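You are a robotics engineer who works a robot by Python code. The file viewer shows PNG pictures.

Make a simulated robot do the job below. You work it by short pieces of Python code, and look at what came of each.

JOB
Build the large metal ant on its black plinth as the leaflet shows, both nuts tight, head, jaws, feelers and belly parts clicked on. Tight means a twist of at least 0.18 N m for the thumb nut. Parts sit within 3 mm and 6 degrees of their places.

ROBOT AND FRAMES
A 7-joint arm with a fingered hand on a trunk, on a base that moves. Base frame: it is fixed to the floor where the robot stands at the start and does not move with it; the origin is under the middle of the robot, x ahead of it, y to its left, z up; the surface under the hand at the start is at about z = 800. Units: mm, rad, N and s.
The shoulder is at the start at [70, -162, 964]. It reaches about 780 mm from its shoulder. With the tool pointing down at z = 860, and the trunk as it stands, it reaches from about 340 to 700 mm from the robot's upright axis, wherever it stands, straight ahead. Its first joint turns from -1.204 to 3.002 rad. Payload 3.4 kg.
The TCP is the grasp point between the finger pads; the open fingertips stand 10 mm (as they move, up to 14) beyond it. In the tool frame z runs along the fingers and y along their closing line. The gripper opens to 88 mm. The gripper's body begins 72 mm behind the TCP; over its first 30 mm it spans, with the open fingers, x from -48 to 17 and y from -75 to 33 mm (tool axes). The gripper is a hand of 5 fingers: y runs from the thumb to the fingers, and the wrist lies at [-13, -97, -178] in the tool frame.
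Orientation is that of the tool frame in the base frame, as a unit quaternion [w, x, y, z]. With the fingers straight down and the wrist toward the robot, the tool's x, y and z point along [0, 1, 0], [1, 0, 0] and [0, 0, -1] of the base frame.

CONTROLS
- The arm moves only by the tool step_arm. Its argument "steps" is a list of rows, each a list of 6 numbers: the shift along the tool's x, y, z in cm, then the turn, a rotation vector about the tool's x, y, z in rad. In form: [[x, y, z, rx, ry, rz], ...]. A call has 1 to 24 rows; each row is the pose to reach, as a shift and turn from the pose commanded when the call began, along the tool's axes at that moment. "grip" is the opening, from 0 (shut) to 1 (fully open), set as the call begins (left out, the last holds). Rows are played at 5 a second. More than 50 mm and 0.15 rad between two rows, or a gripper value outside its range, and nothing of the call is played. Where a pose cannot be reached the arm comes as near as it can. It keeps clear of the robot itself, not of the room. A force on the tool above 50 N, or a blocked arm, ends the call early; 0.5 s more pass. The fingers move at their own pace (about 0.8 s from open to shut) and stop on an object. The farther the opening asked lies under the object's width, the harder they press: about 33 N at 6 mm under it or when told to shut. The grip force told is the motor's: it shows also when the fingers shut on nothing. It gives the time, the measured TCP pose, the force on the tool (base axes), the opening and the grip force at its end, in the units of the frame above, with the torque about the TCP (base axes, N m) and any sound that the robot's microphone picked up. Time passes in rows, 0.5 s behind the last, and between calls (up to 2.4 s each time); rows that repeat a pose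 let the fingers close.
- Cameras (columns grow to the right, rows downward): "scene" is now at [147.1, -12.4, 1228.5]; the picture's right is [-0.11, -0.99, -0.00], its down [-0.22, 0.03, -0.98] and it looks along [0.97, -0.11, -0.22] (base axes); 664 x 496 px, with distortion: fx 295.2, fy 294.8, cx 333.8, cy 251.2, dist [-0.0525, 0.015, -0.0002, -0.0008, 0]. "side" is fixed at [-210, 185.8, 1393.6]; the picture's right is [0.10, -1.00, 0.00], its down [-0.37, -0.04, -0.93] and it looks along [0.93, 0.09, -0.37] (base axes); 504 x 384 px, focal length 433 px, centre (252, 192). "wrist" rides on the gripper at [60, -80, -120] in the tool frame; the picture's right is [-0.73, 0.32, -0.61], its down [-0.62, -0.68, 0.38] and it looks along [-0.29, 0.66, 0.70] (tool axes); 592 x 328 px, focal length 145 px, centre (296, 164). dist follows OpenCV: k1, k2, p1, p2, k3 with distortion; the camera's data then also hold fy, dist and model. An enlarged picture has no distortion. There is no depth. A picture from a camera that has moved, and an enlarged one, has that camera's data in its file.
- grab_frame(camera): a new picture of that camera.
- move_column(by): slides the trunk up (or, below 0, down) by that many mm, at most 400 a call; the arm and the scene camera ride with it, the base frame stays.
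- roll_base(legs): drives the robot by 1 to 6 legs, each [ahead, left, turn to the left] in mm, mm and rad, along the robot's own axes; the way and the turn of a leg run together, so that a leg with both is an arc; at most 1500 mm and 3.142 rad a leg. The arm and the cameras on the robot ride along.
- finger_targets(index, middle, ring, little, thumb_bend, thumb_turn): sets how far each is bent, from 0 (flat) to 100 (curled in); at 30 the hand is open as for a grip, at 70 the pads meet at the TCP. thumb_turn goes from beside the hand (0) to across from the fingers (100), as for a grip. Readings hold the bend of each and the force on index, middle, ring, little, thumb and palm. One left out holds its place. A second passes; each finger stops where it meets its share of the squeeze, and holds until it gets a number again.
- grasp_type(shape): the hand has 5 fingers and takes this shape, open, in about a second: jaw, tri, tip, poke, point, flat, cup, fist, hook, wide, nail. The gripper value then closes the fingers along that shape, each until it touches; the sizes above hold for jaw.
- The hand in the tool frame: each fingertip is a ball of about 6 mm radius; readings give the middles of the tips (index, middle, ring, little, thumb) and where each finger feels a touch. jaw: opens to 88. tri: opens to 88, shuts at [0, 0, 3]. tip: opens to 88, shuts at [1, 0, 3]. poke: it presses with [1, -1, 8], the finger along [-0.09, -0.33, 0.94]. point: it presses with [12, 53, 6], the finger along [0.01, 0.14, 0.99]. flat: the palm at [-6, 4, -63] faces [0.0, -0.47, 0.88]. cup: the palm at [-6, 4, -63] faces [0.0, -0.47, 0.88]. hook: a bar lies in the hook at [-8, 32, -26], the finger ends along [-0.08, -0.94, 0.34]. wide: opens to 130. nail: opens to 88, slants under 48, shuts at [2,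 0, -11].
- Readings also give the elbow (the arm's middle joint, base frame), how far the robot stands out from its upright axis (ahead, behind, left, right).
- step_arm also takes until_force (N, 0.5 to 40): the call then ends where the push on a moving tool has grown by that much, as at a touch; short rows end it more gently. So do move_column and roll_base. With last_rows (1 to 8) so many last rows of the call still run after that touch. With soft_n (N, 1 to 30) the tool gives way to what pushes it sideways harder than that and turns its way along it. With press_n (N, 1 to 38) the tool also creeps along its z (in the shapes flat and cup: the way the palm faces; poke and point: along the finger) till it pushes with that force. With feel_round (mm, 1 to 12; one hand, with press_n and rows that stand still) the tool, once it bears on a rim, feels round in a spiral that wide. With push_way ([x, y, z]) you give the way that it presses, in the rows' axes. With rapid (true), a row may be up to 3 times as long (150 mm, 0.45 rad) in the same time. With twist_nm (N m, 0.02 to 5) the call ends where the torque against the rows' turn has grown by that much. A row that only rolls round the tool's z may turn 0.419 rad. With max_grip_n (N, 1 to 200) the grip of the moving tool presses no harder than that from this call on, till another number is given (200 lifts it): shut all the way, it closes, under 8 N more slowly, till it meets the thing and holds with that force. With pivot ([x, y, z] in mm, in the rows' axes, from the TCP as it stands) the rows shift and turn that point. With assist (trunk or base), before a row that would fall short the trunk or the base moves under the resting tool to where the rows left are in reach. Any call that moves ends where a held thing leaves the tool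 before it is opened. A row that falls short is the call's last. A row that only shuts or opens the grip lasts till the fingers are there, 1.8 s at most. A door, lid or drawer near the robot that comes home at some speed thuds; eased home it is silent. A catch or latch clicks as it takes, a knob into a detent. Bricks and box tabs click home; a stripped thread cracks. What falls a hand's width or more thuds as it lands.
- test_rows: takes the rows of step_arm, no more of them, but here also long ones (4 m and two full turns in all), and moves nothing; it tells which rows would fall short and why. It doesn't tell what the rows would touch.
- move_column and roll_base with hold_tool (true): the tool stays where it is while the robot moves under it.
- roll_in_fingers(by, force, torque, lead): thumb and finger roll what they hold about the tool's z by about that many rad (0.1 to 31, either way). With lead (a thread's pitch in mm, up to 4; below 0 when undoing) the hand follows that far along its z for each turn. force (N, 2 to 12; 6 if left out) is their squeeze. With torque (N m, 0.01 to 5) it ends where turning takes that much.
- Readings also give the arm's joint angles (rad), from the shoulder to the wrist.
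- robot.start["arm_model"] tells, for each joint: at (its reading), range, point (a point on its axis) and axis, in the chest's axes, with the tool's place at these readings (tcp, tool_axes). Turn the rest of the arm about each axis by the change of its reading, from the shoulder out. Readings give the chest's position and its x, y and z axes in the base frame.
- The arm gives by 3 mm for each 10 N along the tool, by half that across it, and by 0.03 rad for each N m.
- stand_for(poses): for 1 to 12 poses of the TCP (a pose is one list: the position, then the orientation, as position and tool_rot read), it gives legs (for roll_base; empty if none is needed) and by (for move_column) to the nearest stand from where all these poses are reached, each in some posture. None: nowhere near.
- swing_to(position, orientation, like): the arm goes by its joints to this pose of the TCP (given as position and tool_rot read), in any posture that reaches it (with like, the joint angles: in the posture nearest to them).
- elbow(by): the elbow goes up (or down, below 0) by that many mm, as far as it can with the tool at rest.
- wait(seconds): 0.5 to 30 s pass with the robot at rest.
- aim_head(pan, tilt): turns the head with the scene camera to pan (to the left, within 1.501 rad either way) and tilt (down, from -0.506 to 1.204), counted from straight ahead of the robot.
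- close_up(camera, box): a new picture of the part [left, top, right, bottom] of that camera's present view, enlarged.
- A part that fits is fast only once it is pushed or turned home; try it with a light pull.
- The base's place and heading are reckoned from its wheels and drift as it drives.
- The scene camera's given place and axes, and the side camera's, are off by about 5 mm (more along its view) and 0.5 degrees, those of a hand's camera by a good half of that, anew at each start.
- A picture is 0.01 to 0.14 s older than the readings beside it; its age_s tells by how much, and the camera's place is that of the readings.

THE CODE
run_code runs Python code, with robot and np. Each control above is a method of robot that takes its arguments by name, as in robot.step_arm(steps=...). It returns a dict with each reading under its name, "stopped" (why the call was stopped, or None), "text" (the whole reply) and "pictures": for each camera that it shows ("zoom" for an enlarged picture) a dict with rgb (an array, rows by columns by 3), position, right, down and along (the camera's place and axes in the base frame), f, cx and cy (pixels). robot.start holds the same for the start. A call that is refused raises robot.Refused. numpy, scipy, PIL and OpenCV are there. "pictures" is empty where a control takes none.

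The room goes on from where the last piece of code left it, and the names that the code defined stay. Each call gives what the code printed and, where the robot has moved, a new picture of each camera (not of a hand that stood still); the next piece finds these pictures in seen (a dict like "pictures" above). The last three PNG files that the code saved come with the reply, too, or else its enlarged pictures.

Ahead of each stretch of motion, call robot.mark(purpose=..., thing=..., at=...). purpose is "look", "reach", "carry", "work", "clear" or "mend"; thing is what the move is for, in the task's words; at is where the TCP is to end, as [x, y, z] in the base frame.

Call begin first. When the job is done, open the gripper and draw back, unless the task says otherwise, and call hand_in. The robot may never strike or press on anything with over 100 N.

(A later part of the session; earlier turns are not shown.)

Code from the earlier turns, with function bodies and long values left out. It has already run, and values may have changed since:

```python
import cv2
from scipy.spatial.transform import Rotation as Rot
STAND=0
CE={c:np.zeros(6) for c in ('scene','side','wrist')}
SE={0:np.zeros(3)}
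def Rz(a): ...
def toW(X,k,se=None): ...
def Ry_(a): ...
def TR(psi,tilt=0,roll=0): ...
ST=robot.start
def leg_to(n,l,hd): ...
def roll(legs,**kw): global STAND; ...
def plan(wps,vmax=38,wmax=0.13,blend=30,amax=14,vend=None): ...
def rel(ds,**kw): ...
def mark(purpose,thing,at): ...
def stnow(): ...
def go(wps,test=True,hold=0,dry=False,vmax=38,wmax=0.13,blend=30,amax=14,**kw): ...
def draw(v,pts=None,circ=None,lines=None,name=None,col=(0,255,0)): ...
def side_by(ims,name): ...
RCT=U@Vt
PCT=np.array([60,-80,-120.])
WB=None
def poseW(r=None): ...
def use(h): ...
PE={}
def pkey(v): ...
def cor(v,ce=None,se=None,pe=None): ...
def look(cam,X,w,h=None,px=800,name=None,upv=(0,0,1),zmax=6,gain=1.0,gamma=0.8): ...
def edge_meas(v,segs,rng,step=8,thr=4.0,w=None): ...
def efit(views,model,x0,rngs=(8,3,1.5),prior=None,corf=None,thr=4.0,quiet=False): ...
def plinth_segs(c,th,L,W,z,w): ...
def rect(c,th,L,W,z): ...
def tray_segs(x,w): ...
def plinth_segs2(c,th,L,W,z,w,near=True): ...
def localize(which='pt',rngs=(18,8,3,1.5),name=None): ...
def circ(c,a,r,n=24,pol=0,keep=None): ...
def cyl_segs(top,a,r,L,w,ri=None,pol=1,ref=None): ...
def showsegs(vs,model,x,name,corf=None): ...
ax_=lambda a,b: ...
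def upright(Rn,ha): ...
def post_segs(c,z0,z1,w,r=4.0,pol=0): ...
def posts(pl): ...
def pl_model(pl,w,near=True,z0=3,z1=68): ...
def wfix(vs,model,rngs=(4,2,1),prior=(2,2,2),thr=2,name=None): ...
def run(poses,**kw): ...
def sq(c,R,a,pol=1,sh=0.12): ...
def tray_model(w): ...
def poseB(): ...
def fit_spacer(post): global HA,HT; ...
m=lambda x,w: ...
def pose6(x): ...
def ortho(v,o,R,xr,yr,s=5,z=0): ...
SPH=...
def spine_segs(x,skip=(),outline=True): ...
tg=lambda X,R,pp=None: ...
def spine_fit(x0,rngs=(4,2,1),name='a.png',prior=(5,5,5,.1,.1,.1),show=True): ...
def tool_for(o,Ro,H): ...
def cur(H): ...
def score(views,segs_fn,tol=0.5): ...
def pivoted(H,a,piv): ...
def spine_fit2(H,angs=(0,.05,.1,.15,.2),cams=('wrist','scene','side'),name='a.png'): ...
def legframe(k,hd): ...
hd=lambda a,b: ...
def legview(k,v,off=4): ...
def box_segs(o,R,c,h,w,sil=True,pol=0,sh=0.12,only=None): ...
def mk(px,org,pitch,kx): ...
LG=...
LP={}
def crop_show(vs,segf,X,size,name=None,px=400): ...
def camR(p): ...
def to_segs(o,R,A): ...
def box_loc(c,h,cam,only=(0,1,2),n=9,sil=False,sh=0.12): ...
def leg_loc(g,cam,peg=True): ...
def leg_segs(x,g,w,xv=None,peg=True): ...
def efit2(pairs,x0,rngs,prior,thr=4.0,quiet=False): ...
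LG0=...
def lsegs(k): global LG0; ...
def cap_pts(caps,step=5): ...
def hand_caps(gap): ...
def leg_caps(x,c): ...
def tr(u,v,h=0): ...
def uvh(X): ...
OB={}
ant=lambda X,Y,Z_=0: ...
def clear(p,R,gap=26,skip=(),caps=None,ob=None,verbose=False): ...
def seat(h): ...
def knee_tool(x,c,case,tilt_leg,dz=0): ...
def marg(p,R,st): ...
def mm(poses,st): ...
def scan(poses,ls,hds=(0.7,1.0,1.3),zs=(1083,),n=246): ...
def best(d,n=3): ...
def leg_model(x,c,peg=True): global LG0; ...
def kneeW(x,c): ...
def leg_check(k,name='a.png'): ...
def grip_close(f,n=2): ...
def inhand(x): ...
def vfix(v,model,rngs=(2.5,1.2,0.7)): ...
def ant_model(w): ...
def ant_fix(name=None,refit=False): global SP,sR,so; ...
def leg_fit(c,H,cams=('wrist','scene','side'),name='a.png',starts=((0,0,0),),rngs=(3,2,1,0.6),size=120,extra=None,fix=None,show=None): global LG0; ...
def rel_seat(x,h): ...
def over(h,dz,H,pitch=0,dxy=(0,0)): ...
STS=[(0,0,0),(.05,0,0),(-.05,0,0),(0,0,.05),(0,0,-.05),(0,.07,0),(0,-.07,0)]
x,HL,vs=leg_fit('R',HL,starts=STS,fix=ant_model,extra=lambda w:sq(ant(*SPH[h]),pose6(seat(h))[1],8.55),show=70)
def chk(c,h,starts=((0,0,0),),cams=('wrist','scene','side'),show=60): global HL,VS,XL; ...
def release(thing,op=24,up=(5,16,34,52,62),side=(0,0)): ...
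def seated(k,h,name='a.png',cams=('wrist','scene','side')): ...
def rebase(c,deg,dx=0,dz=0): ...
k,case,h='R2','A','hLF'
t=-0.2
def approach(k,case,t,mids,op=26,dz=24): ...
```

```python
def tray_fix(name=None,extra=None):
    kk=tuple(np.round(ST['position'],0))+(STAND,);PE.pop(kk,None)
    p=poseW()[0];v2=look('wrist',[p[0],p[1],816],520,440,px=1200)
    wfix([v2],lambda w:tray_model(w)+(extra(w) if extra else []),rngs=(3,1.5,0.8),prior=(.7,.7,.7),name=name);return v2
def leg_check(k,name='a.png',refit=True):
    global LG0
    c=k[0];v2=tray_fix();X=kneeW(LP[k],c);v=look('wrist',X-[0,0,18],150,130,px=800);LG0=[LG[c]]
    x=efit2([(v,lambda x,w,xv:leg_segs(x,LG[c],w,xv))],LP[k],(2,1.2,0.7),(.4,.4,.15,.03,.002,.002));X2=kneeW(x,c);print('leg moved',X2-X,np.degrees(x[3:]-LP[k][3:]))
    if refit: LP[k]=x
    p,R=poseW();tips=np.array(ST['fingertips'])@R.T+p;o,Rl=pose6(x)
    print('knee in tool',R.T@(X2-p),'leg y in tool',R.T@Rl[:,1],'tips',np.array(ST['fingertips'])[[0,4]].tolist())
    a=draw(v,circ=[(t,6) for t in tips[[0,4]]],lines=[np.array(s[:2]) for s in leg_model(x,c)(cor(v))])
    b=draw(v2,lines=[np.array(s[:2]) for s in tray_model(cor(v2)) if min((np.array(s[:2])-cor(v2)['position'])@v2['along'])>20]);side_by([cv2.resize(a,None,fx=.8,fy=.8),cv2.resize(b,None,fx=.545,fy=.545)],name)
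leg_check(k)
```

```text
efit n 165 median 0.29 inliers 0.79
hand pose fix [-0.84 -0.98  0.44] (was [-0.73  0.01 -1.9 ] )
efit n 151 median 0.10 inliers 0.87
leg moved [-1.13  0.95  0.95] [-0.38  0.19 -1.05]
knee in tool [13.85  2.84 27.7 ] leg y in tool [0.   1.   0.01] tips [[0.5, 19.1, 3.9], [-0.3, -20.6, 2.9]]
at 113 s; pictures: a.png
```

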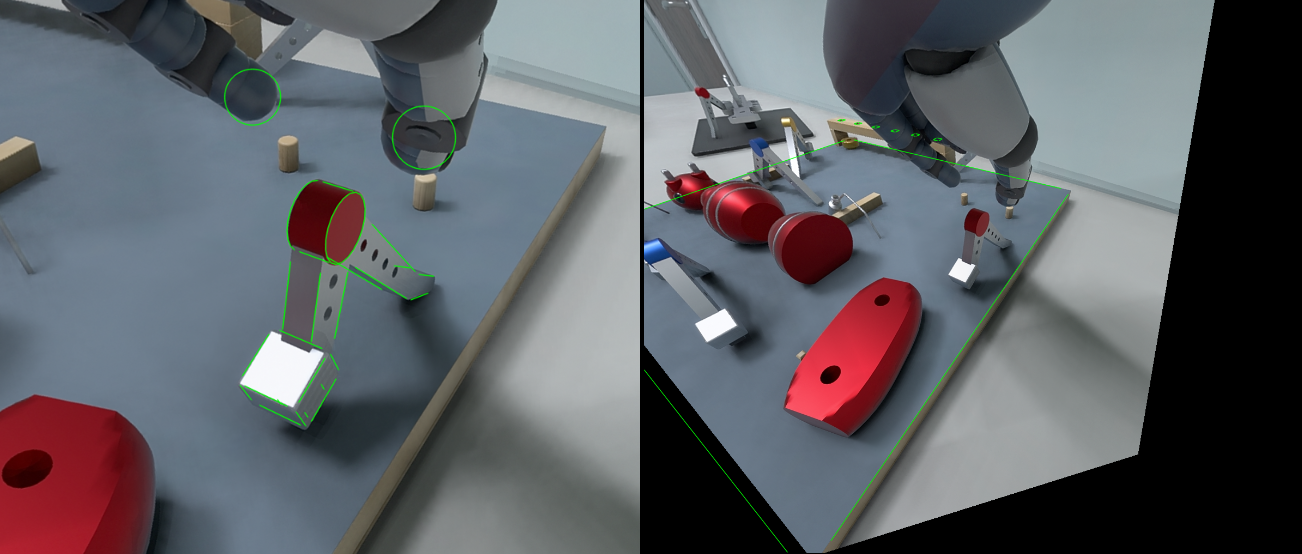

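```python
PR={}
def cor(v,ce=None,se=None,pe=None,pr=None):
    e=(ce or CE)[v['cam']];Rb=v['Rb']
    dR=Rb.T@Rot.from_rotvec(e[:3]).as_matrix()@Rb
    pos=v['position']+Rb.T@e[3:]
    if v['cam']=='wrist':
        k=pkey(v);rv=(PR if pr is None else pr).get(k)
        if rv is not None:
            Q=Rot.from_rotvec(rv).as_matrix();t=np.array(v['read'][0]);pos=t+Q@(pos-t);dR=Q@dR
        pos=pos+(PE if pe is None else pe).get(k,0)
    if v['cam']!='side':
        dR=Rz((se or SE)[v['stand']][2])@dR;pos=toW(pos,v['stand'],se)
    w=dict(v);w.update(position=pos,right=dR@v['right'],down=dR@v['down'],along=dR@v['along']);return w
def poseB():
    R=camR(WB).T@RCT;pr=np.array(ST['position'],float);k=tuple(np.round(pr,0))+(STAND,)
    if k not in PE: PE[k]=0.5*(np.array(WB['position'])-R@PCT-pr)+[-0.2,0.2,-0.5]
    if k in PR: R=Rot.from_rotvec(PR[k]).as_matrix()@R
    return pr+PE[k],R
def wfix(vs,model,rngs=(4,2,1),prior=(1,1,1),thr=2,name=None,rp=0.001):
    k=pkey(vs[0]);poseB();p0=np.concatenate([PE.get(k,np.zeros(3)),PR.get(k,np.zeros(3))])
    cf=lambda v,x:cor(v,None,None,{k:x[:3]},{k:x[3:]})
    x=efit(vs,lambda x,w:model(w),p0,rngs=rngs,prior=list(prior)+[rp]*3,corf=cf,thr=thr);PE[k]=x[:3];PR[k]=x[3:];print('hand pose fix',x[:3],np.degrees(x[3:]),'(was',p0[:3],')')
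    if name: showsegs(vs,lambda x,w:model(w),x,name)
def tray_fix(name=None,extra=None):
    kk=tuple(np.round(ST['position'],0))+(STAND,);PE.pop(kk,None);PR.pop(kk,None)
    p=poseW()[0];v2=look('wrist',[p[0],p[1],816],520,440,px=1200)
    wfix([v2],lambda w:tray_model(w)+(extra(w) if extra else []),rngs=(3,1.5,0.8),prior=(.7,.7,.7),name=name);return v2
def leg_check(k,name='a.png',refit=True,scene=True):
    global LG0
    c=k[0];v2=tray_fix();X=kneeW(LP[k],c);v=look('wrist',X-[0,0,18],150,130,px=800);LG0=[LG[c]];vs=[v]
    if scene: vs.append(look('scene',X-[0,0,18],130,130,px=600))
    x=efit2([(u,lambda x,w,xv:leg_segs(x,LG[c],w,xv)) for u in vs],LP[k],(2,1.2,0.7),(.4,.4,.15,.03,.002,.002));X2=kneeW(x,c);print('leg moved',X2-X,np.degrees(x[3:]-LP[k][3:]))
    if refit: LP[k]=x
    p,R=poseW();tips=np.array(ST['fingertips'])@R.T+p;o,Rl=pose6(x)
    print('knee in tool',R.T@(X2-p),'leg y in tool',R.T@Rl[:,1],'tips',np.array(ST['fingertips'])[[0,4]].tolist())
    side_by([cv2.resize(draw(u,circ=[(t,6) for t in tips[[0,4]]],lines=[np.array(s[:2]) for s in leg_model(x,c)(cor(u))]),None,fx=.8,fy=.8) for u in vs],name)
leg_check(k)
Tg=knee_tool(LP[k],'R',case,t,0.5)
r=run([(Tg[0]+[0,0,z],Tg[1]) for z in (20,14,9,5,2,0)],until_force=2.5);leg_check(k)
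```

```text
efit n 162 median 0.06 inliers 0.90
hand pose fix [ 0.73  0.12 -1.1 ] [0.2  0.01 0.06] (was [-0.43 -0.09 -0.8 ] )
efit n 281 median 0.14 inliers 0.93
leg moved [-0.04 -0.87 -0.07] [ 0.09 -0.23  0.2 ]
knee in tool [14.82  1.53 25.17] leg y in tool [0.   1.   0.01] tips [[0.5, 19.1, 3.9], [-0.3, -20.6, 2.9]]
stopped: None | time_s=115.1 position=[955.3, -47.3, 868.9] force=[0.1, -0.3, -0.3] ft_torque=[-0.03, 0.01, 0.0] gripper_width=25.4 finger_force=0.1 finger forces=[0.0, 0.0, 0.0, 0.0, 0.0, 0.1] joint angles=[1.665, 2.077, -1.791, 1.361, 2.334, -0.927, -2.047] elbow=[652.9, -255.3, 1057.9]
   > joints allow a turn about the tool's z of: [1.745, -2.094]
   at [952.8  -25.25 867.92] off [ 1.06  2.31 -1.92] deg [ 0.12 -0.02  0.2 ]
efit n 138 median 0.06 inliers 0.88
hand pose fix [ 0.94 -0.59 -0.36] [ 0.22 -0.    0.08] (was [ 0.36 -0.28 -0.98] )
efit n 260 median 0.10 inliers 0.91
leg moved [0.09 0.07 0.04] [0.3  0.08 0.13]
knee in tool [ 1.78 -2.2   1.01] leg y in tool [0. 1. 0.] tips [[0.5, 19.1, 3.9], [-0.3, -20.6, 2.9]]
at 115 s; pictures: scene, wrist, side, a.png
```

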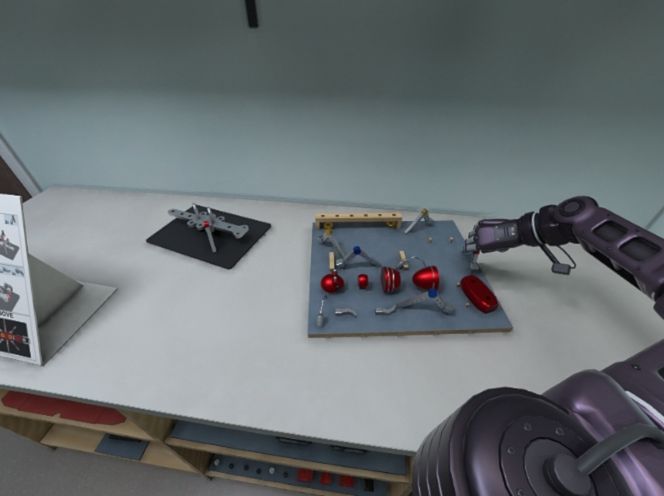

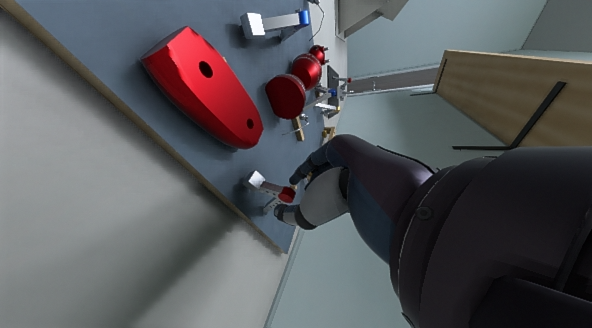

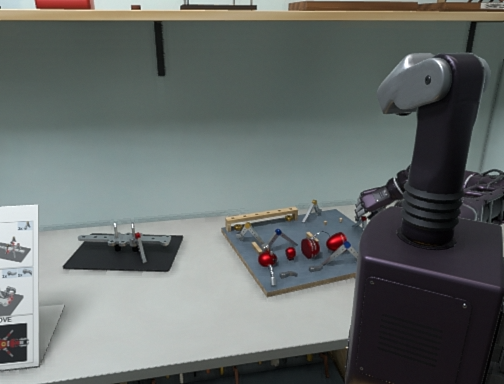

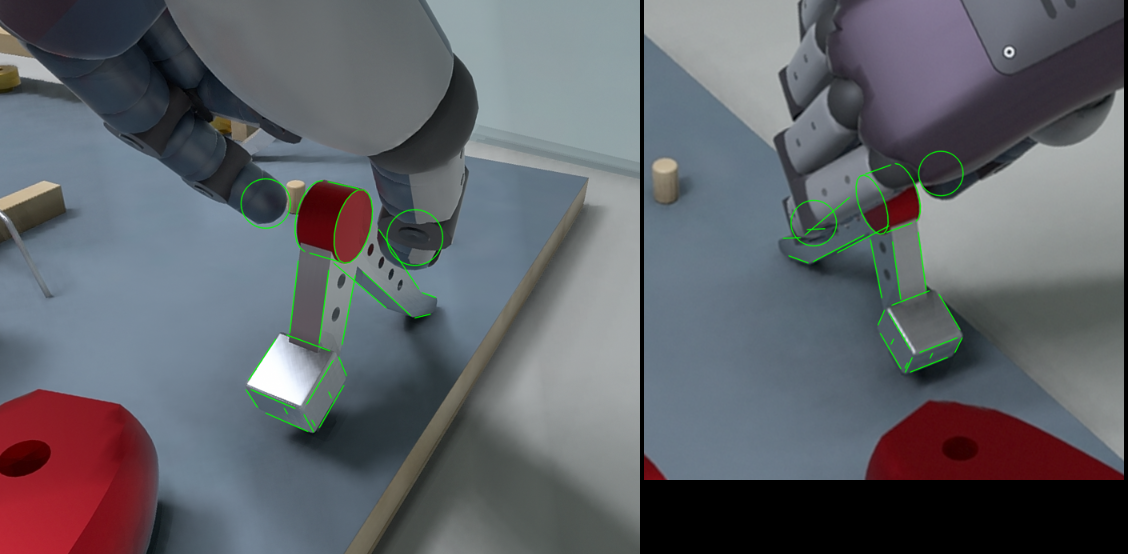

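```python
HL=inhand(LP[k]);r=grip_close(16)
mark('carry','red leg to the far front socket',knee_tool(seat(h),'R',case,t)[0])
r=rel([[0,0,z] for z in (3,12,30,55,78,92,97)])
x,HL,vs=leg_fit('R',HL,cams=('wrist','scene'),starts=STS)
roll([leg_to(246,45,1.35)]);vs=localize('pt',rngs=(10,4,1.5))
```

```text
stopped: None | time_s=116.6 position=[955.1, -47.3, 868.7] force=[-0.7, 0.4, 0.4] ft_torque=[0.02, 0.01, -0.01] gripper_width=3.9 finger_force=16.1 finger forces=[15.7, 0.1, 0.0, 0.0, 15.6, 0.1] joint angles=[1.665, 2.077, -1.791, 1.361, 2.334, -0.927, -2.047] elbow=[655.5, -256.4, 1056.7]
   > mean force: [0.07, 0.03, 0.03]
   > touch: [[0.9, 2.4, 3.0], -, -, -, [-0.8, -6.1, 2.1]]
   > joints allow a turn about the tool's z of: [1.745, -2.094]
   at [953.18 -25.55 868.34]
[[2.2, 6.2, 3.1], [-7.2, -3.5, -43.9], [-21.5, -5.3, -50.5], [-29.8, -6.1, -54.6], [-1.6, -9.5, 2.4]]
stopped: None | time_s=118.5 position=[953.7, -46.8, 964.2] force=[0.5, 0.3, -0.5] ft_torque=[0.02, -0.01, 0.02] gripper_width=2.8 finger_force=15.6 finger forces=[14.3, 0.0, 0.0, 0.0, 14.3, 0.1] joint angles=[1.515, 2.082, -1.417, 1.377, 2.25, -1.112, -1.843] elbow=[652.7, -262.4, 1088.2]
   > touch: [[1.8, 3.3, 2.8], -, -, -, [2.3, -5.9, 2.9]]
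   > joints allow a turn about the tool's z of: [1.745, -1.745]
   at [951.18 -24.94 964.02]
227; 98; 227; 226; 94; 228; 101; efit n 290 median 0.12 inliers 0.89
leg [935.53 -28.79 923.02] [ 14.44 -24.12   4.2 ] knee in tool [ 2.76 -1.71  0.46]
stopped: None | time_s=120.2 position=[909.3, 206.0, 963.9] force=[0.9, 0.6, -1.4] ft_torque=[0.01, 0.01, -0.01] gripper_width=3.1 finger_force=16.0 finger forces=[15.6, 0.0, 0.0, 0.2, 15.5, 0.0] joint angles=[1.515, 2.084, -1.417, 1.379, 2.25, -1.11, -1.843] elbow=[644.7, -48.8, 1087.7]
   > touch: [[1.0, 4.3, 2.1], -, -, -, [0.9, -5.9, 2.9]]
stand 5 [249.41  43.16   0.  ] 1.3498078901699715
efit n 337 median 0.04 inliers 0.94
stand 5 change [-0.87  1.76] 0.1720238771931659 base [249.29  43.12   0.  ] 1.3528102732190388
at 120 s; pictures: scene, wrist, side, a.png
```

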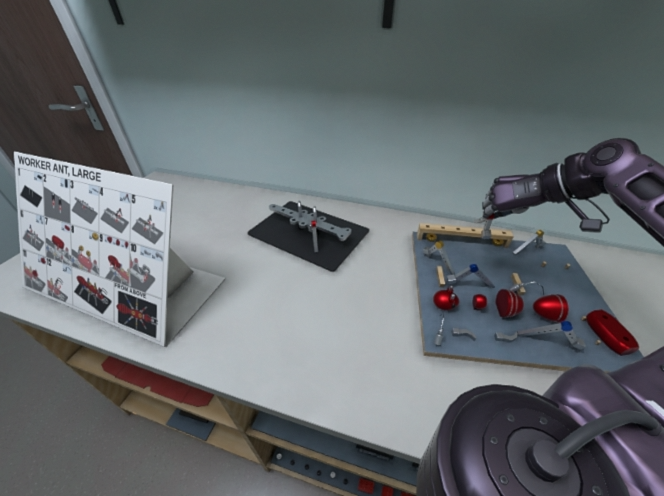

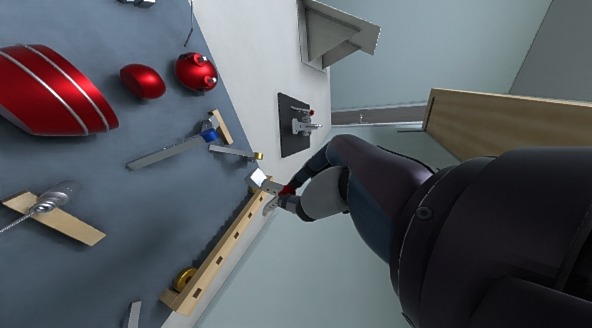

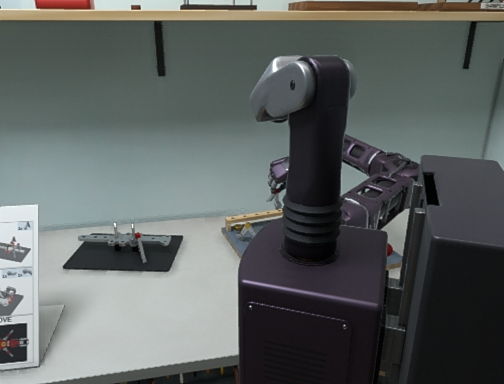

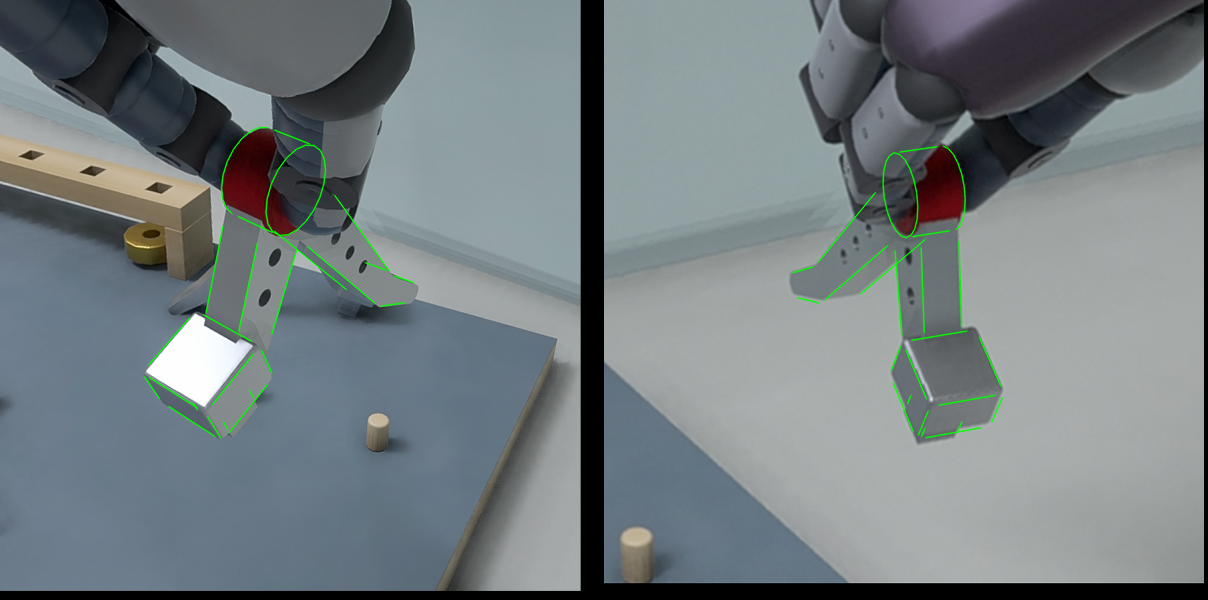

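```python
SZ_=[(0,0,0)]
def starts_tool(H,angs=(-.12,-.06,.06,.12),pit=(.08,-.08)):
    """starting turns of the held leg about the tool's z and y, as changes of its angles"""
    x0=cur(H);out=[(0,0,0)]
    for Q in [Rz(a) for a in angs]+[Ry_(a) for a in pit]:
        d=cur((H[0],Q@H[1]))[3:]-x0[3:];out.append(tuple((d+np.pi)%(2*np.pi)-np.pi))
    return out
def chk(c,h,cams=('wrist','scene','side'),show=60,wide=True):
    global HL,XL,VS
    ant_fix();XL,HL,VS=leg_fit(c,HL,cams=cams,starts=starts_tool(HL) if wide else starts_tool(HL,(-.04,.04),(.05,-.05)),fix=ant_model,extra=lambda w:sq(ant(*SPH[h]),pose6(seat(h))[1],8.55),show=show);rel_seat(XL,h)
def path_clear(wp,H,c,k):
    a=b=(99,'')
    for P,R in plan(wp):
        x=np.concatenate([P+R@H[0],Rot.from_matrix(R@H[1]).as_euler('ZYX')]);a=min(a,clear(P,R,18,skip=(k,))[0]);b=min(b,clear(np.zeros(3),np.eye(3),caps=leg_caps(x,c),skip=(k,'spine'))[0])
    print('clearance hand',a,'leg',b)
x,HL,vs=leg_fit('R',HL,cams=('wrist','scene'),starts=starts_tool(HL))
T=over(h,22,HL);wp=[(T[0]+[12,-90,62],T[1]),(T[0]+[0,0,32],T[1]),T];path_clear(wp,HL,'R',k)
r=go(wp,blend=22,vmax=36,amax=11);chk('R',h,show=70)
```

```text
220; 217; 217; 217; 210; 198; 220; efit n 288 median 0.17 inliers 0.90
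leg [886.18 220.91 923.29] [ 27.72 -24.5    1.5 ] knee in tool [ 1.7  -1.17  0.6 ]
clearance hand (41.0, 'posts') leg (10.9, 'posts')
stopped: None | time_s=123.9 position=[876.0, 561.6, 900.7] force=[0.1, -0.9, -0.5] ft_torque=[0.03, -0.02, 0.01] gripper_width=3.1 finger_force=16.2 finger forces=[15.9, 0.0, 0.0, 0.0, 15.9, 0.1] joint angles=[1.264, 0.976, -0.937, 0.984, 0.845, -1.208, 0.267] elbow=[685.9, 265.1, 1034.8]
   > touch: [[0.9, 4.7, 2.9], -, -, -, [-0.5, -5.8, 1.9]]
   > joints allow a turn about the tool's z of: [1.222, -0.524]
   at [855.38 582.87 900.13] off [ 1.85 -0.24  0.32] deg [-0.05  0.03  0.02]
efit n 630 median 0.08 inliers 0.96
hand pose fix [-0.54 -0.86 -1.21] [ 0.1  -0.16 -0.01] (was [ 0.65 -0.45 -0.57] )
view fixes [[-0.4, -0.11], [-0.12, -0.08]]
133; 469; 446; 133; 133; 136; 468; efit n 523 median 0.08 inliers 0.98
leg [826.64 592.62 868.45] [-29.38  -2.    -5.55] knee in tool [ 0.82 -1.85  0.25]
peg root in socket frame [ 3.83 -8.59 21.33] tip [ 4.37 -9.53 10.88] yaw,pitch,roll [10.38 -2.   -5.55]
at 124 s; pictures: scene, wrist, side, a.png
```

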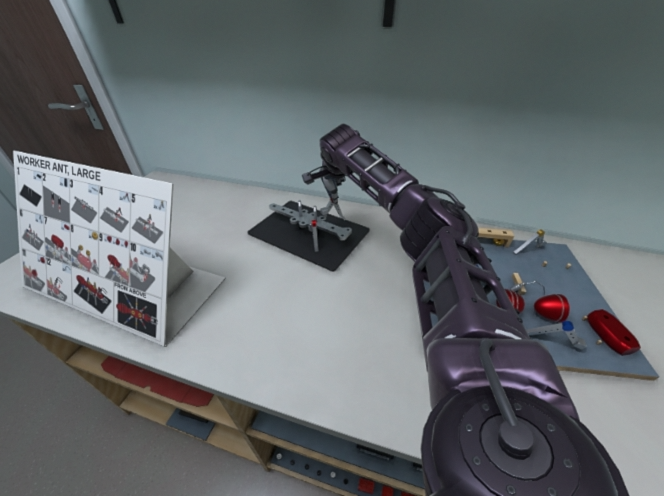

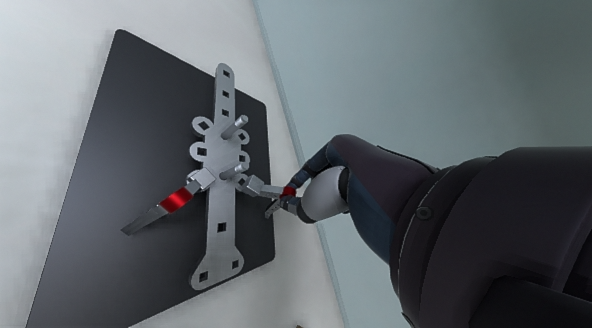

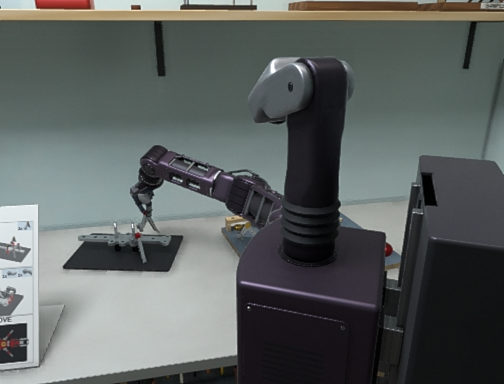

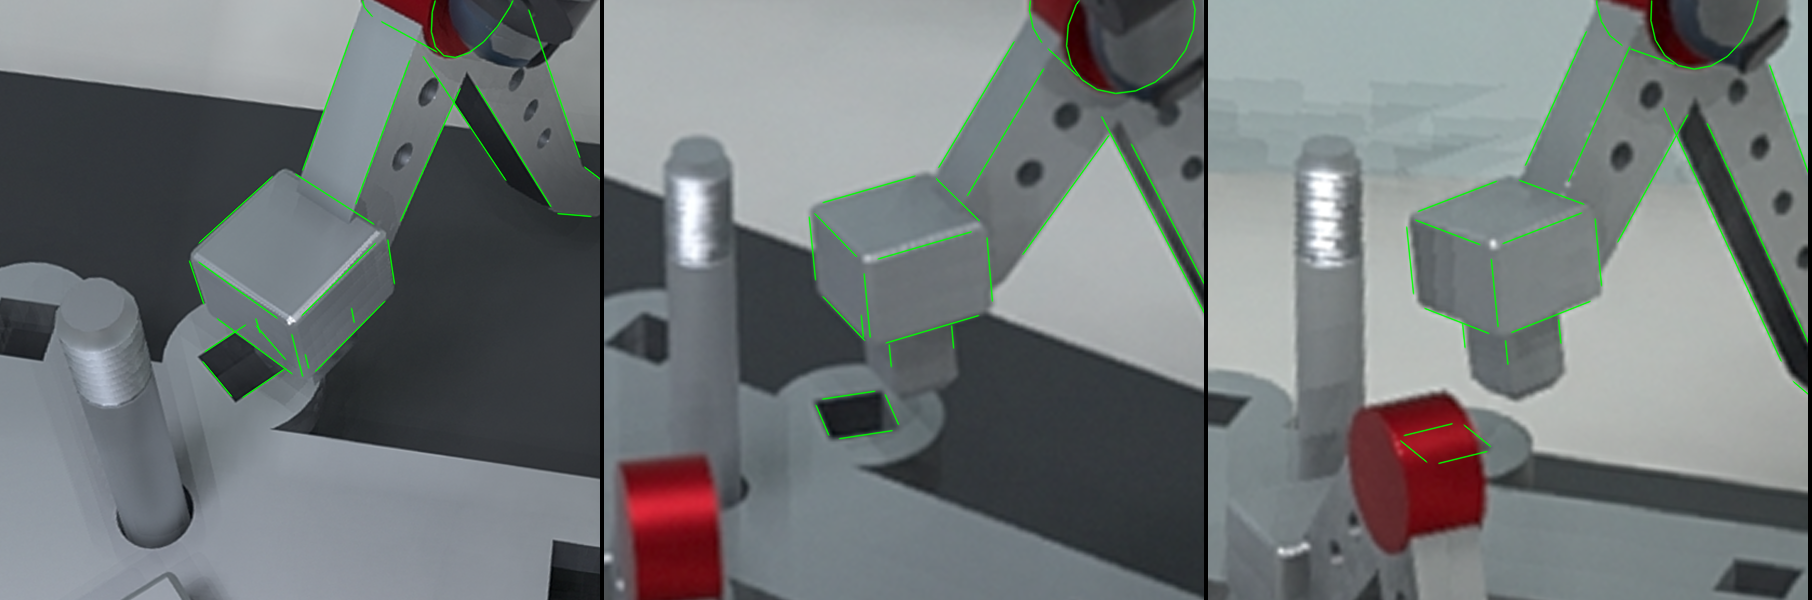

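```python
r=go([over(h,17,HL),over(h,13,HL)],amax=6,vmax=12,wmax=0.06,blend=3);chk('R',h)
```

```text
stopped: None | time_s=126.3 position=[873.8, 561.1, 891.2] force=[-0.4, -0.1, -0.9] ft_torque=[0.0, 0.03, 0.0] gripper_width=3.0 finger_force=16.2 finger forces=[15.4, 0.0, 0.0, 0.0, 15.4, 0.0] joint angles=[1.183, 1.007, -0.93, 1.11, 0.709, -1.203, 0.585] elbow=[690.2, 251.2, 1021.3]
   > touch: [[1.2, 3.2, 3.6], -, -, -, [0.9, -6.1, 2.0]]
   > joints allow a turn about the tool's z of: [0.524, -0.873]
   at [853.13 582.77 890.83] off [-0.28 -1.    0.39] deg [-0.08  0.06  0.2 ]
efit n 626 median 0.08 inliers 0.92
hand pose fix [-0.14 -0.1  -0.52] [ 0.23 -0.17 -0.08] (was [ 0.6   0.01 -0.37] )
view fixes [[-0.15, -0.23], [-0.12, -0.1]]
409; 409; 409; 409; 409; 409; 409; efit n 499 median 0.11 inliers 0.91
leg [829.84 603.69 860.16] [-44.49   0.82   1.32] knee in tool [ 1.42 -1.6   0.82]
peg root in socket frame [-0.79  1.96 13.03] tip [-0.92  2.21  2.54] yaw,pitch,roll [-4.73  0.82  1.32]
at 126 s; pictures: scene, wrist, side, a.png
```

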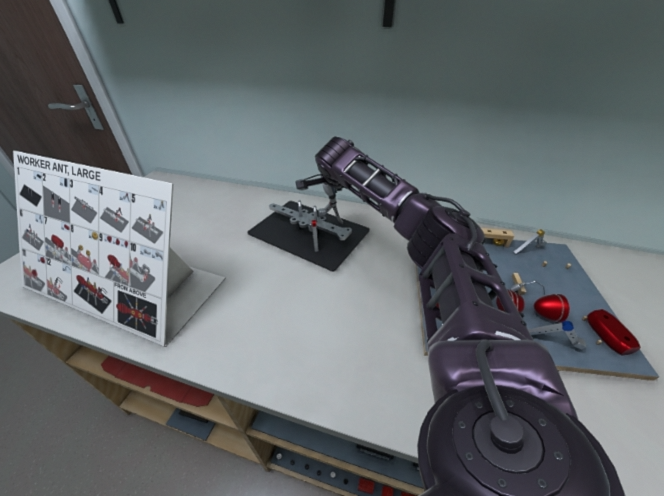

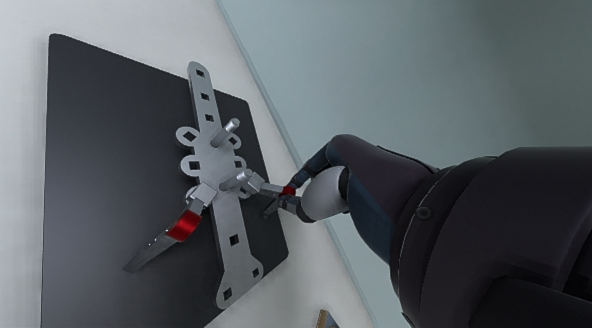

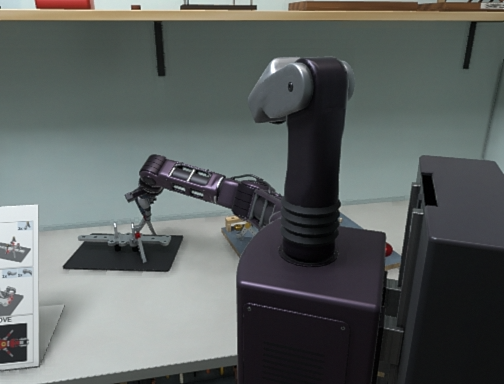

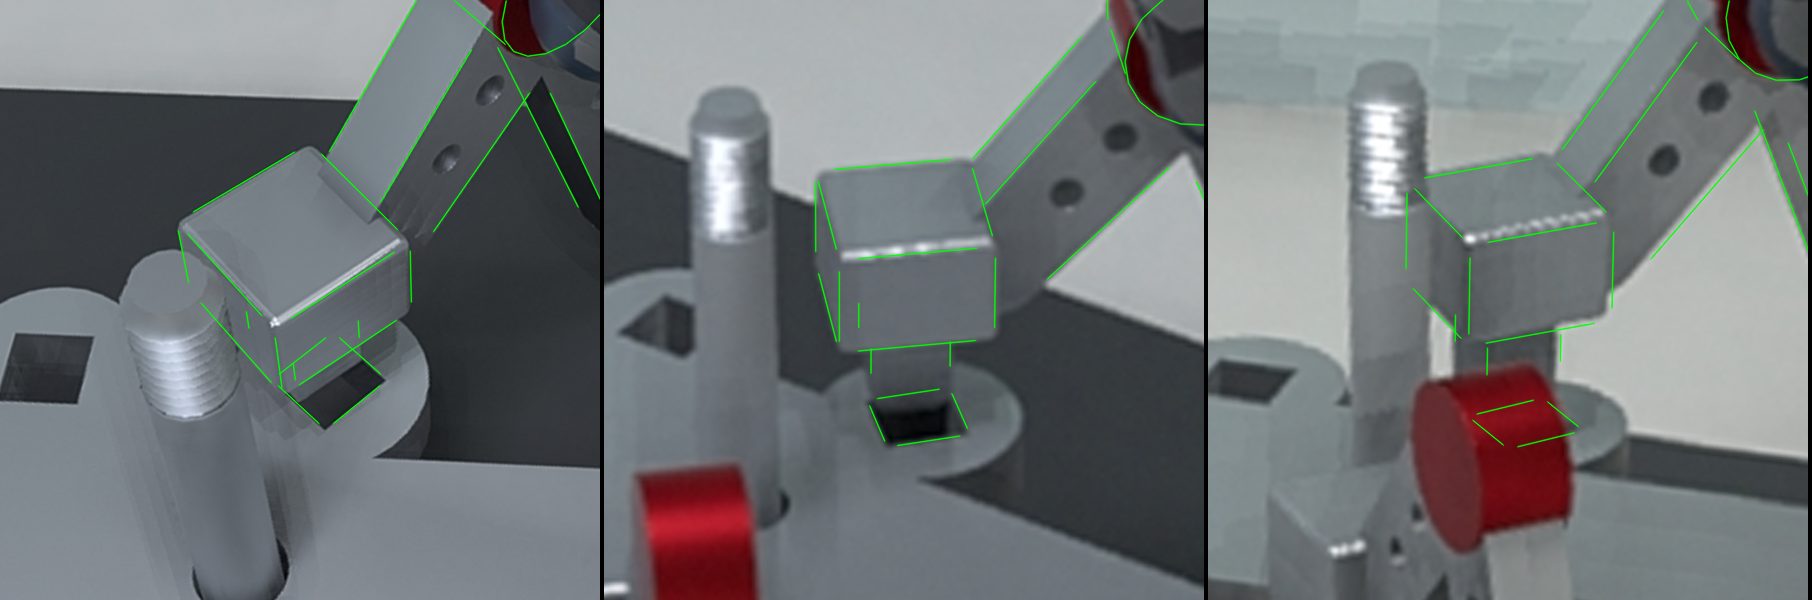

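```python
r=go([over(h,12.2,HL)],amax=3,vmax=6,wmax=0.03);print(r['fingertips'][0],r['fingertips'][4]);chk('R',h,wide=False)
```

```text
stopped: None | time_s=127.7 position=[875.3, 562.0, 891.7] force=[0.6, 0.7, -1.0] ft_torque=[0.01, 0.0, -0.01] gripper_width=3.0 finger_force=15.9 finger forces=[15.5, 0.0, 0.1, 0.1, 15.4, 0.0] joint angles=[1.196, 1.004, -0.925, 1.08, 0.764, -1.178, 0.464] elbow=[688.1, 253.7, 1023.9]
   > touch: [[1.5, 2.4, 3.4], -, -, -, [-0.9, -6.0, 3.2]]
   > joints allow a turn about the tool's z of: [0.524, -0.873]
   at [854.01 584.18 891.31] off [0.49 0.81 1.04] deg [-0.21  0.29 -0.  ]
[1.1, 6.1, 3.6] [0.1, -9.4, 1.9]
efit n 621 median 0.07 inliers 0.96
hand pose fix [-1.39  0.1  -1.  ] [ 0.12 -0.2  -0.03] (was [ 0.02  0.5  -0.39] )
view fixes [[-0.24, -0.2], [-0.12, -0.1]]
485; 485; 485; 485; 485; efit n 548 median 0.07 inliers 0.95
leg [827.71 600.91 860.01] [-38.55  -0.43  -0.43] knee in tool [ 1.28 -1.95  0.35]
peg root in socket frame [-0.65 -1.53 12.89] tip [-0.57 -1.61  2.39] yaw,pitch,roll [ 1.21 -0.43 -0.43]
at 128 s; pictures: scene, wrist, side, a.png
```

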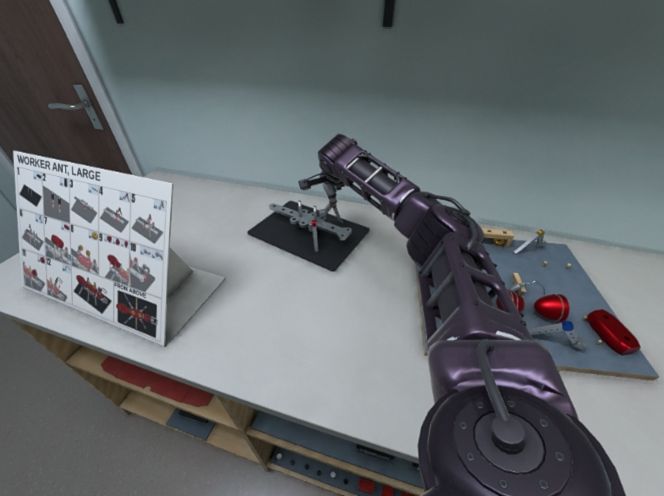

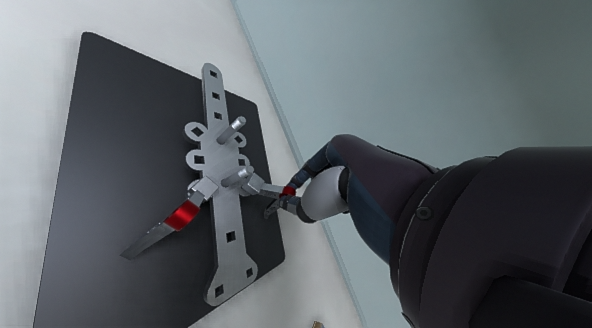

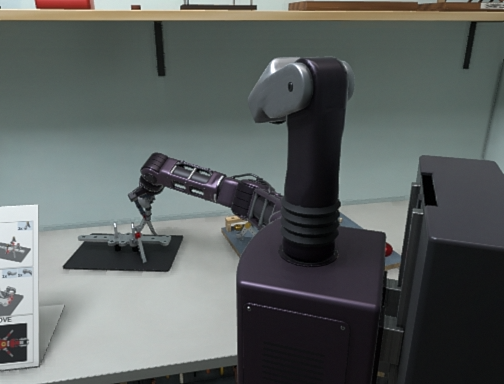

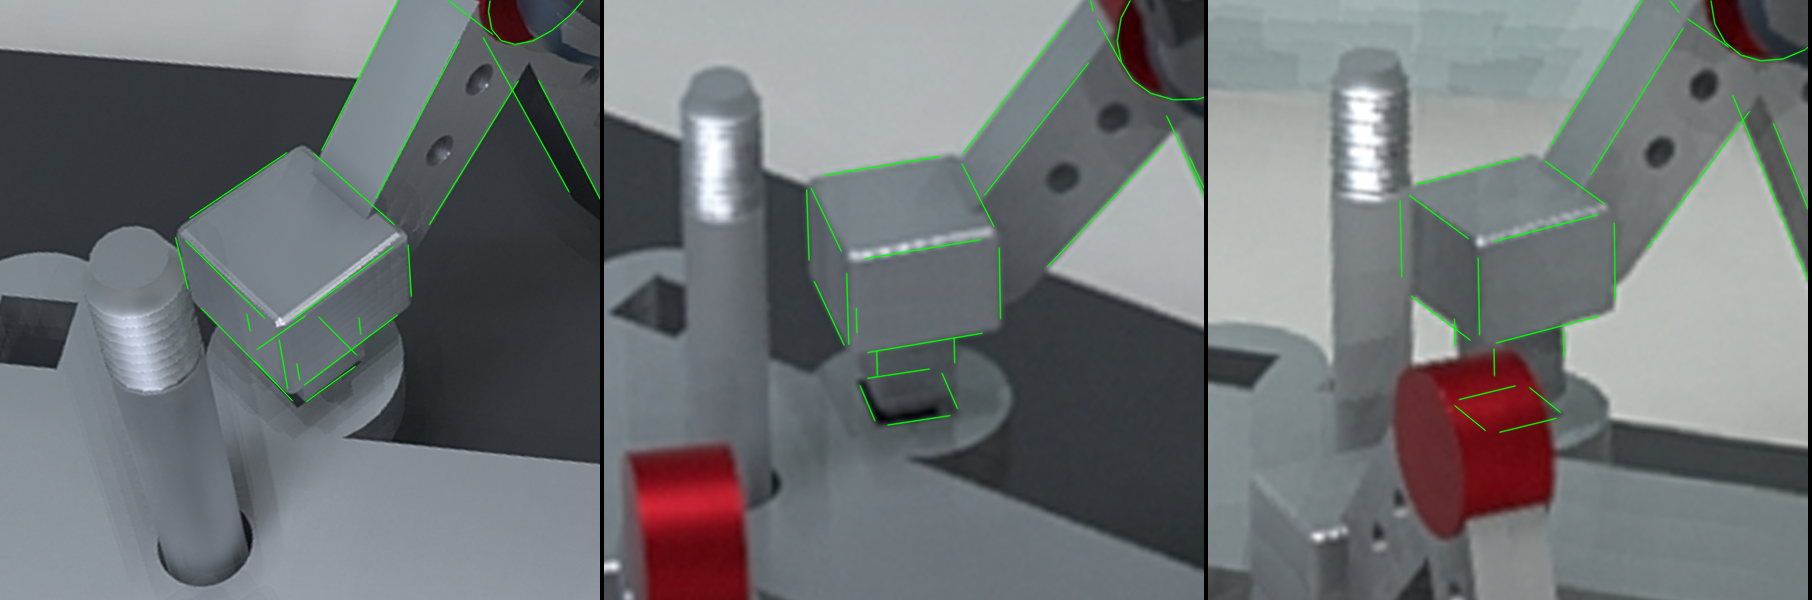

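```python
r=run([over(h,z,HL,dxy=(0,-0.2)) for z in (12.6,11.5,10,8.5,7)],until_force=2.5);chk('R',h,wide=False)
```

```text
stopped: None | time_s=128.9 position=[876.6, 562.3, 885.2] force=[0.8, -0.4, 0.1] ft_torque=[-0.01, -0.03, -0.02] gripper_width=3.0 finger_force=16.0 finger forces=[15.4, 0.1, 0.0, 0.1, 15.6, 0.0] joint angles=[1.178, 1.005, -0.923, 1.08, 0.752, -1.162, 0.494] elbow=[690.6, 250.8, 1022.9]
   > touch: [[0.5, 3.2, 3.4], -, -, -, [-0.3, -5.7, 1.9]]
   > joints allow a turn about the tool's z of: [1.047, -0.873]
   at [855.69 584.08 885.25] off [2.06 0.58 0.65] deg [-0.06  0.07  0.23]
efit n 624 median 0.09 inliers 0.96
hand pose fix [-1.12 -0.56 -0.09] [ 0.09 -0.27 -0.09] (was [0.39 0.05 0.05] )
view fixes [[-0.33, -0.37], [-0.19, -0.14]]
479; 479; 479; 479; 479; efit n 536 median 0.09 inliers 0.96
leg [829.18 601.49 855.14] [-39.52   0.66  -0.04] knee in tool [ 1.29 -2.04  0.16]
peg root in socket frame [ 0.11 -0.15  8.02] tip [-0.02 -0.16 -2.48] yaw,pitch,roll [ 0.24  0.66 -0.04]
at 129 s; pictures: scene, wrist, side, a.png
```

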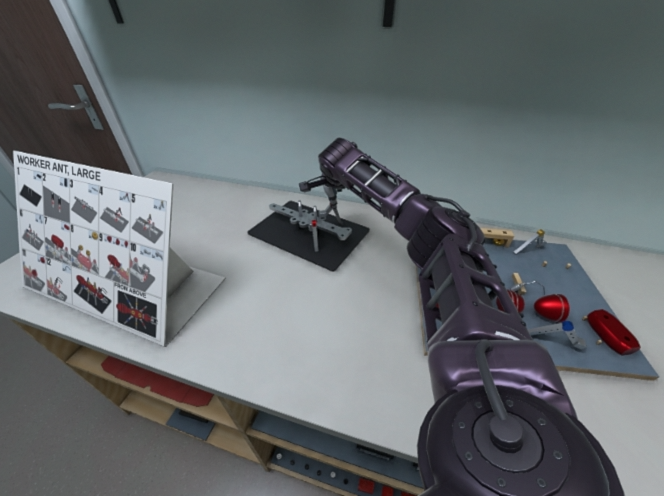

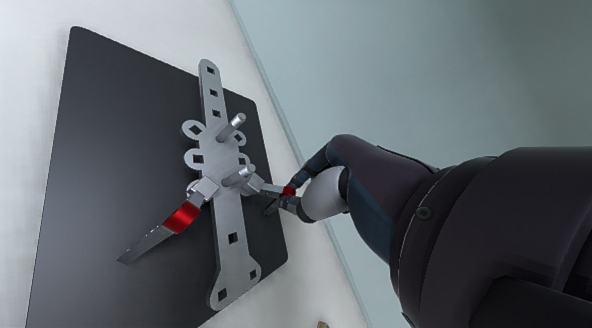

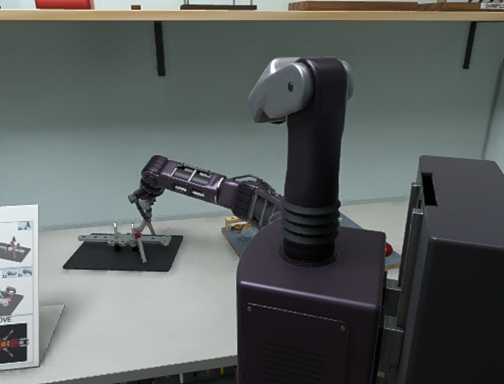

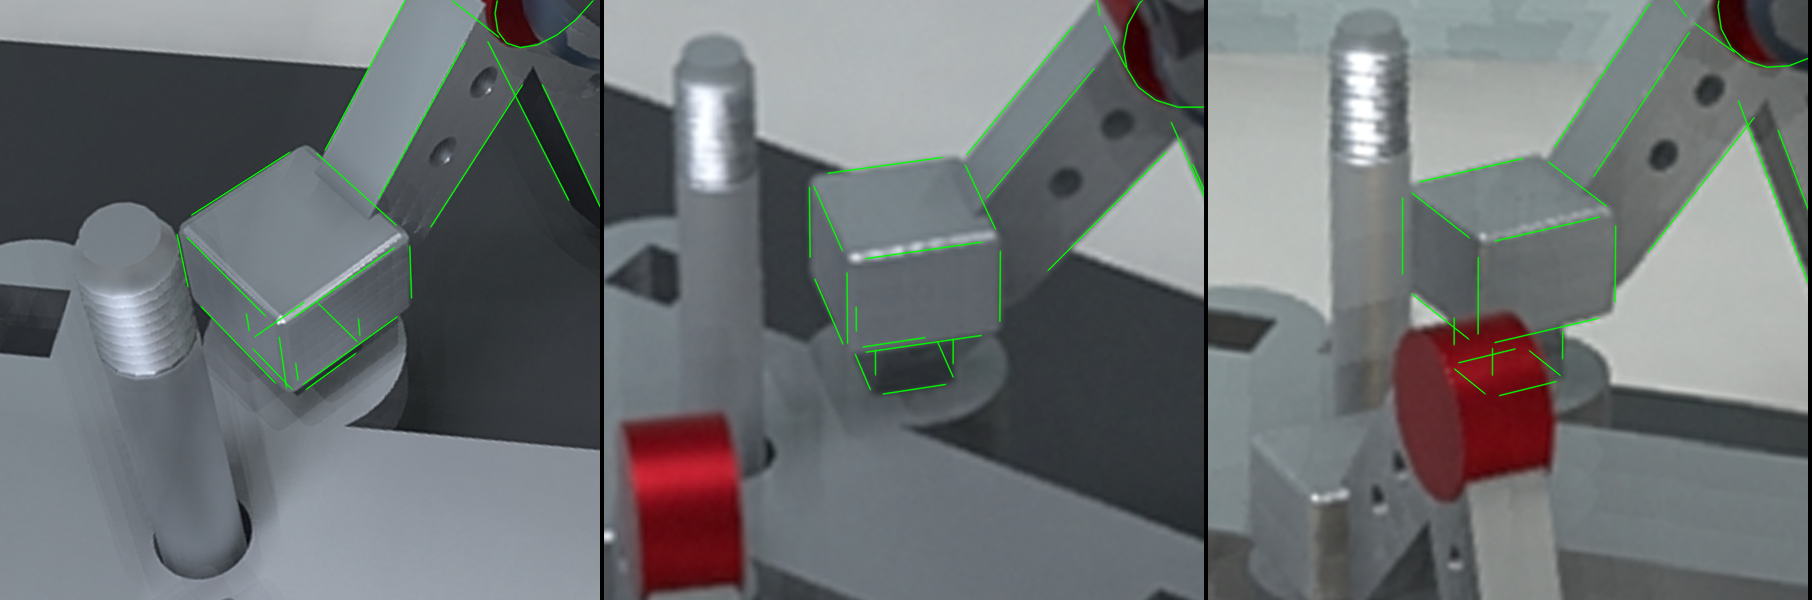

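```python
r=run([over(h,z,HL) for z in (6,3.5,1.2,-0.2,-0.8)],until_force=3)
release('red leg');seated('R2','hLF')
def options(k,case,h,ts,ls=range(-300,451,50),hds=(0.75,0.9,1.05,1.2,1.35,1.5)):
    for t in ts:
        pk=[knee_tool(LP[k],k[0],case,t,dz) for dz in (0,80)];pl=[knee_tool(seat(h),k[0],case,t,dz) for dz in (0,55)]
        a=scan(pk,ls,hds=hds);b=scan(pl,ls,hds=hds);c={s:min(a[s],b[s]) for s in b}
        print('t %.2f'%t,'pick',best(a,2),'place',best(b,2),'both',best(c,4),'now %.2f %.2f'%(mm(pk,stnow()),mm(pl,stnow())),clear(*pk[0],38,(k,)),clear(*pl[0],36,(k,)))
options('Y2','B','hRM',(-0.85,-0.7,-0.55))
```

```text
stopped: stopped in row 5: the force on the tool changed by as much as was asked; the commanded pose now lies on the row's line, as far along as the tool got | time_s=130.6 position=[875.6, 562.0, 878.4] force=[-0.8, 0.6, 0.5] ft_torque=[-0.03, -0.02, 0.02] gripper_width=2.5 finger_force=15.7 finger forces=[15.3, 0.0, 0.0, 0.1, 15.8, 0.0] joint angles=[1.168, 0.997, -0.927, 1.072, 0.738, -1.159, 0.504] elbow=[690.0, 250.7, 1019.9]
   > touch: [[1.3, 3.4, 2.9], -, -, -, [-0.2, -6.2, 3.2]]
   > joints allow a turn about the tool's z of: [1.047, -0.873]
   > stopped in row 5: the force on the tool changed by as much as was asked; the commanded pose now lies on the row's line, as far along as the tool got
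   at [854.46 583.65 878.31] off [ 0.61 -0.06  1.66] deg [-0.13  0.66 -0.18]
stopped: None | time_s=133.3 position=[876.6, 562.5, 940.1] force=[0.3, -0.2, -0.3] ft_torque=[-0.05, -0.02, 0.0] gripper_width=25.5 finger_force=0.0 finger forces=[0.0, 0.1, 0.1, 0.0, 0.0, 0.1] joint angles=[1.295, 0.991, -0.897, 1.073, 0.744, -1.292, 0.429] elbow=[688.4, 261.0, 1042.1]
   > joints allow a turn about the tool's z of: [1.047, -0.873]
   at [855.68 583.84 939.81]
efit n 636 median 0.09 inliers 0.90
hand pose fix [-2.21 -1.28 -0.66] [ 0.05 -0.21 -0.32] (was [ 0.38 -0.39 -0.29] )
view fixes [[-0.38, -0.66], [-0.32, -0.25]]
efit n 560 median 0.12 inliers 0.97
leg [829.3  601.88 847.51] [-40.56   0.22  -0.03] knee in tool [12.14 -6.24 60.78]
peg root in socket frame [-0.05  0.23  0.39] tip [ -0.09   0.22 -10.11] yaw,pitch,roll [-0.8   0.22 -0.03]
t -0.85 pick [((-50, 1.5, 1083), 0.59), ((-100, 0.9, 1083), 0.58)] place [((100, 0.75, 1083), 0.6), ((350, 0.75, 1083), 0.59)] both [((-100, 1.5, 1083), 0.54), ((-50, 1.35, 1083), 0.48), ((0, 1.35, 1083), 0.45), ((-50, 1.5, 1083), 0.44)] now 0.46 0.42 [(40.2, 'rack')] [(18.1, 'R1')]
t -0.70 pick [((-100, 1.5, 1083), 0.53), ((-150, 1.05, 1083), 0.51)] place [((300, 0.75, 1083), 0.63), ((350, 0.75, 1083), 0.63)] both [((-100, 1.5, 1083), 0.53), ((-50, 1.5, 1083), 0.47), ((-50, 1.35, 1083), 0.39), ((0, 1.05, 1083), 0.36)] now 0.01 0.43 [(42.5, 'rack')] [(17.5, 'R1')]
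t -0.55 pick [((-250, 1.2, 1083), 0.5), ((-200, 1.2, 1083), 0.46)] place [((150, 0.75, 1083), 0.66), ((350, 0.75, 1083), 0.65)] both [((-100, 1.5, 1083), 0.34), ((-50, 1.2, 1083), 0.24), ((-50, 1.35, 1083), 0.19), ((-50, 1.5, 1083), 0.03)] now -1.00 0.52 [(43.9, 'floor')] [(16.8, 'R1')]
at 133 s; pictures: scene, wrist, side, a.png
```

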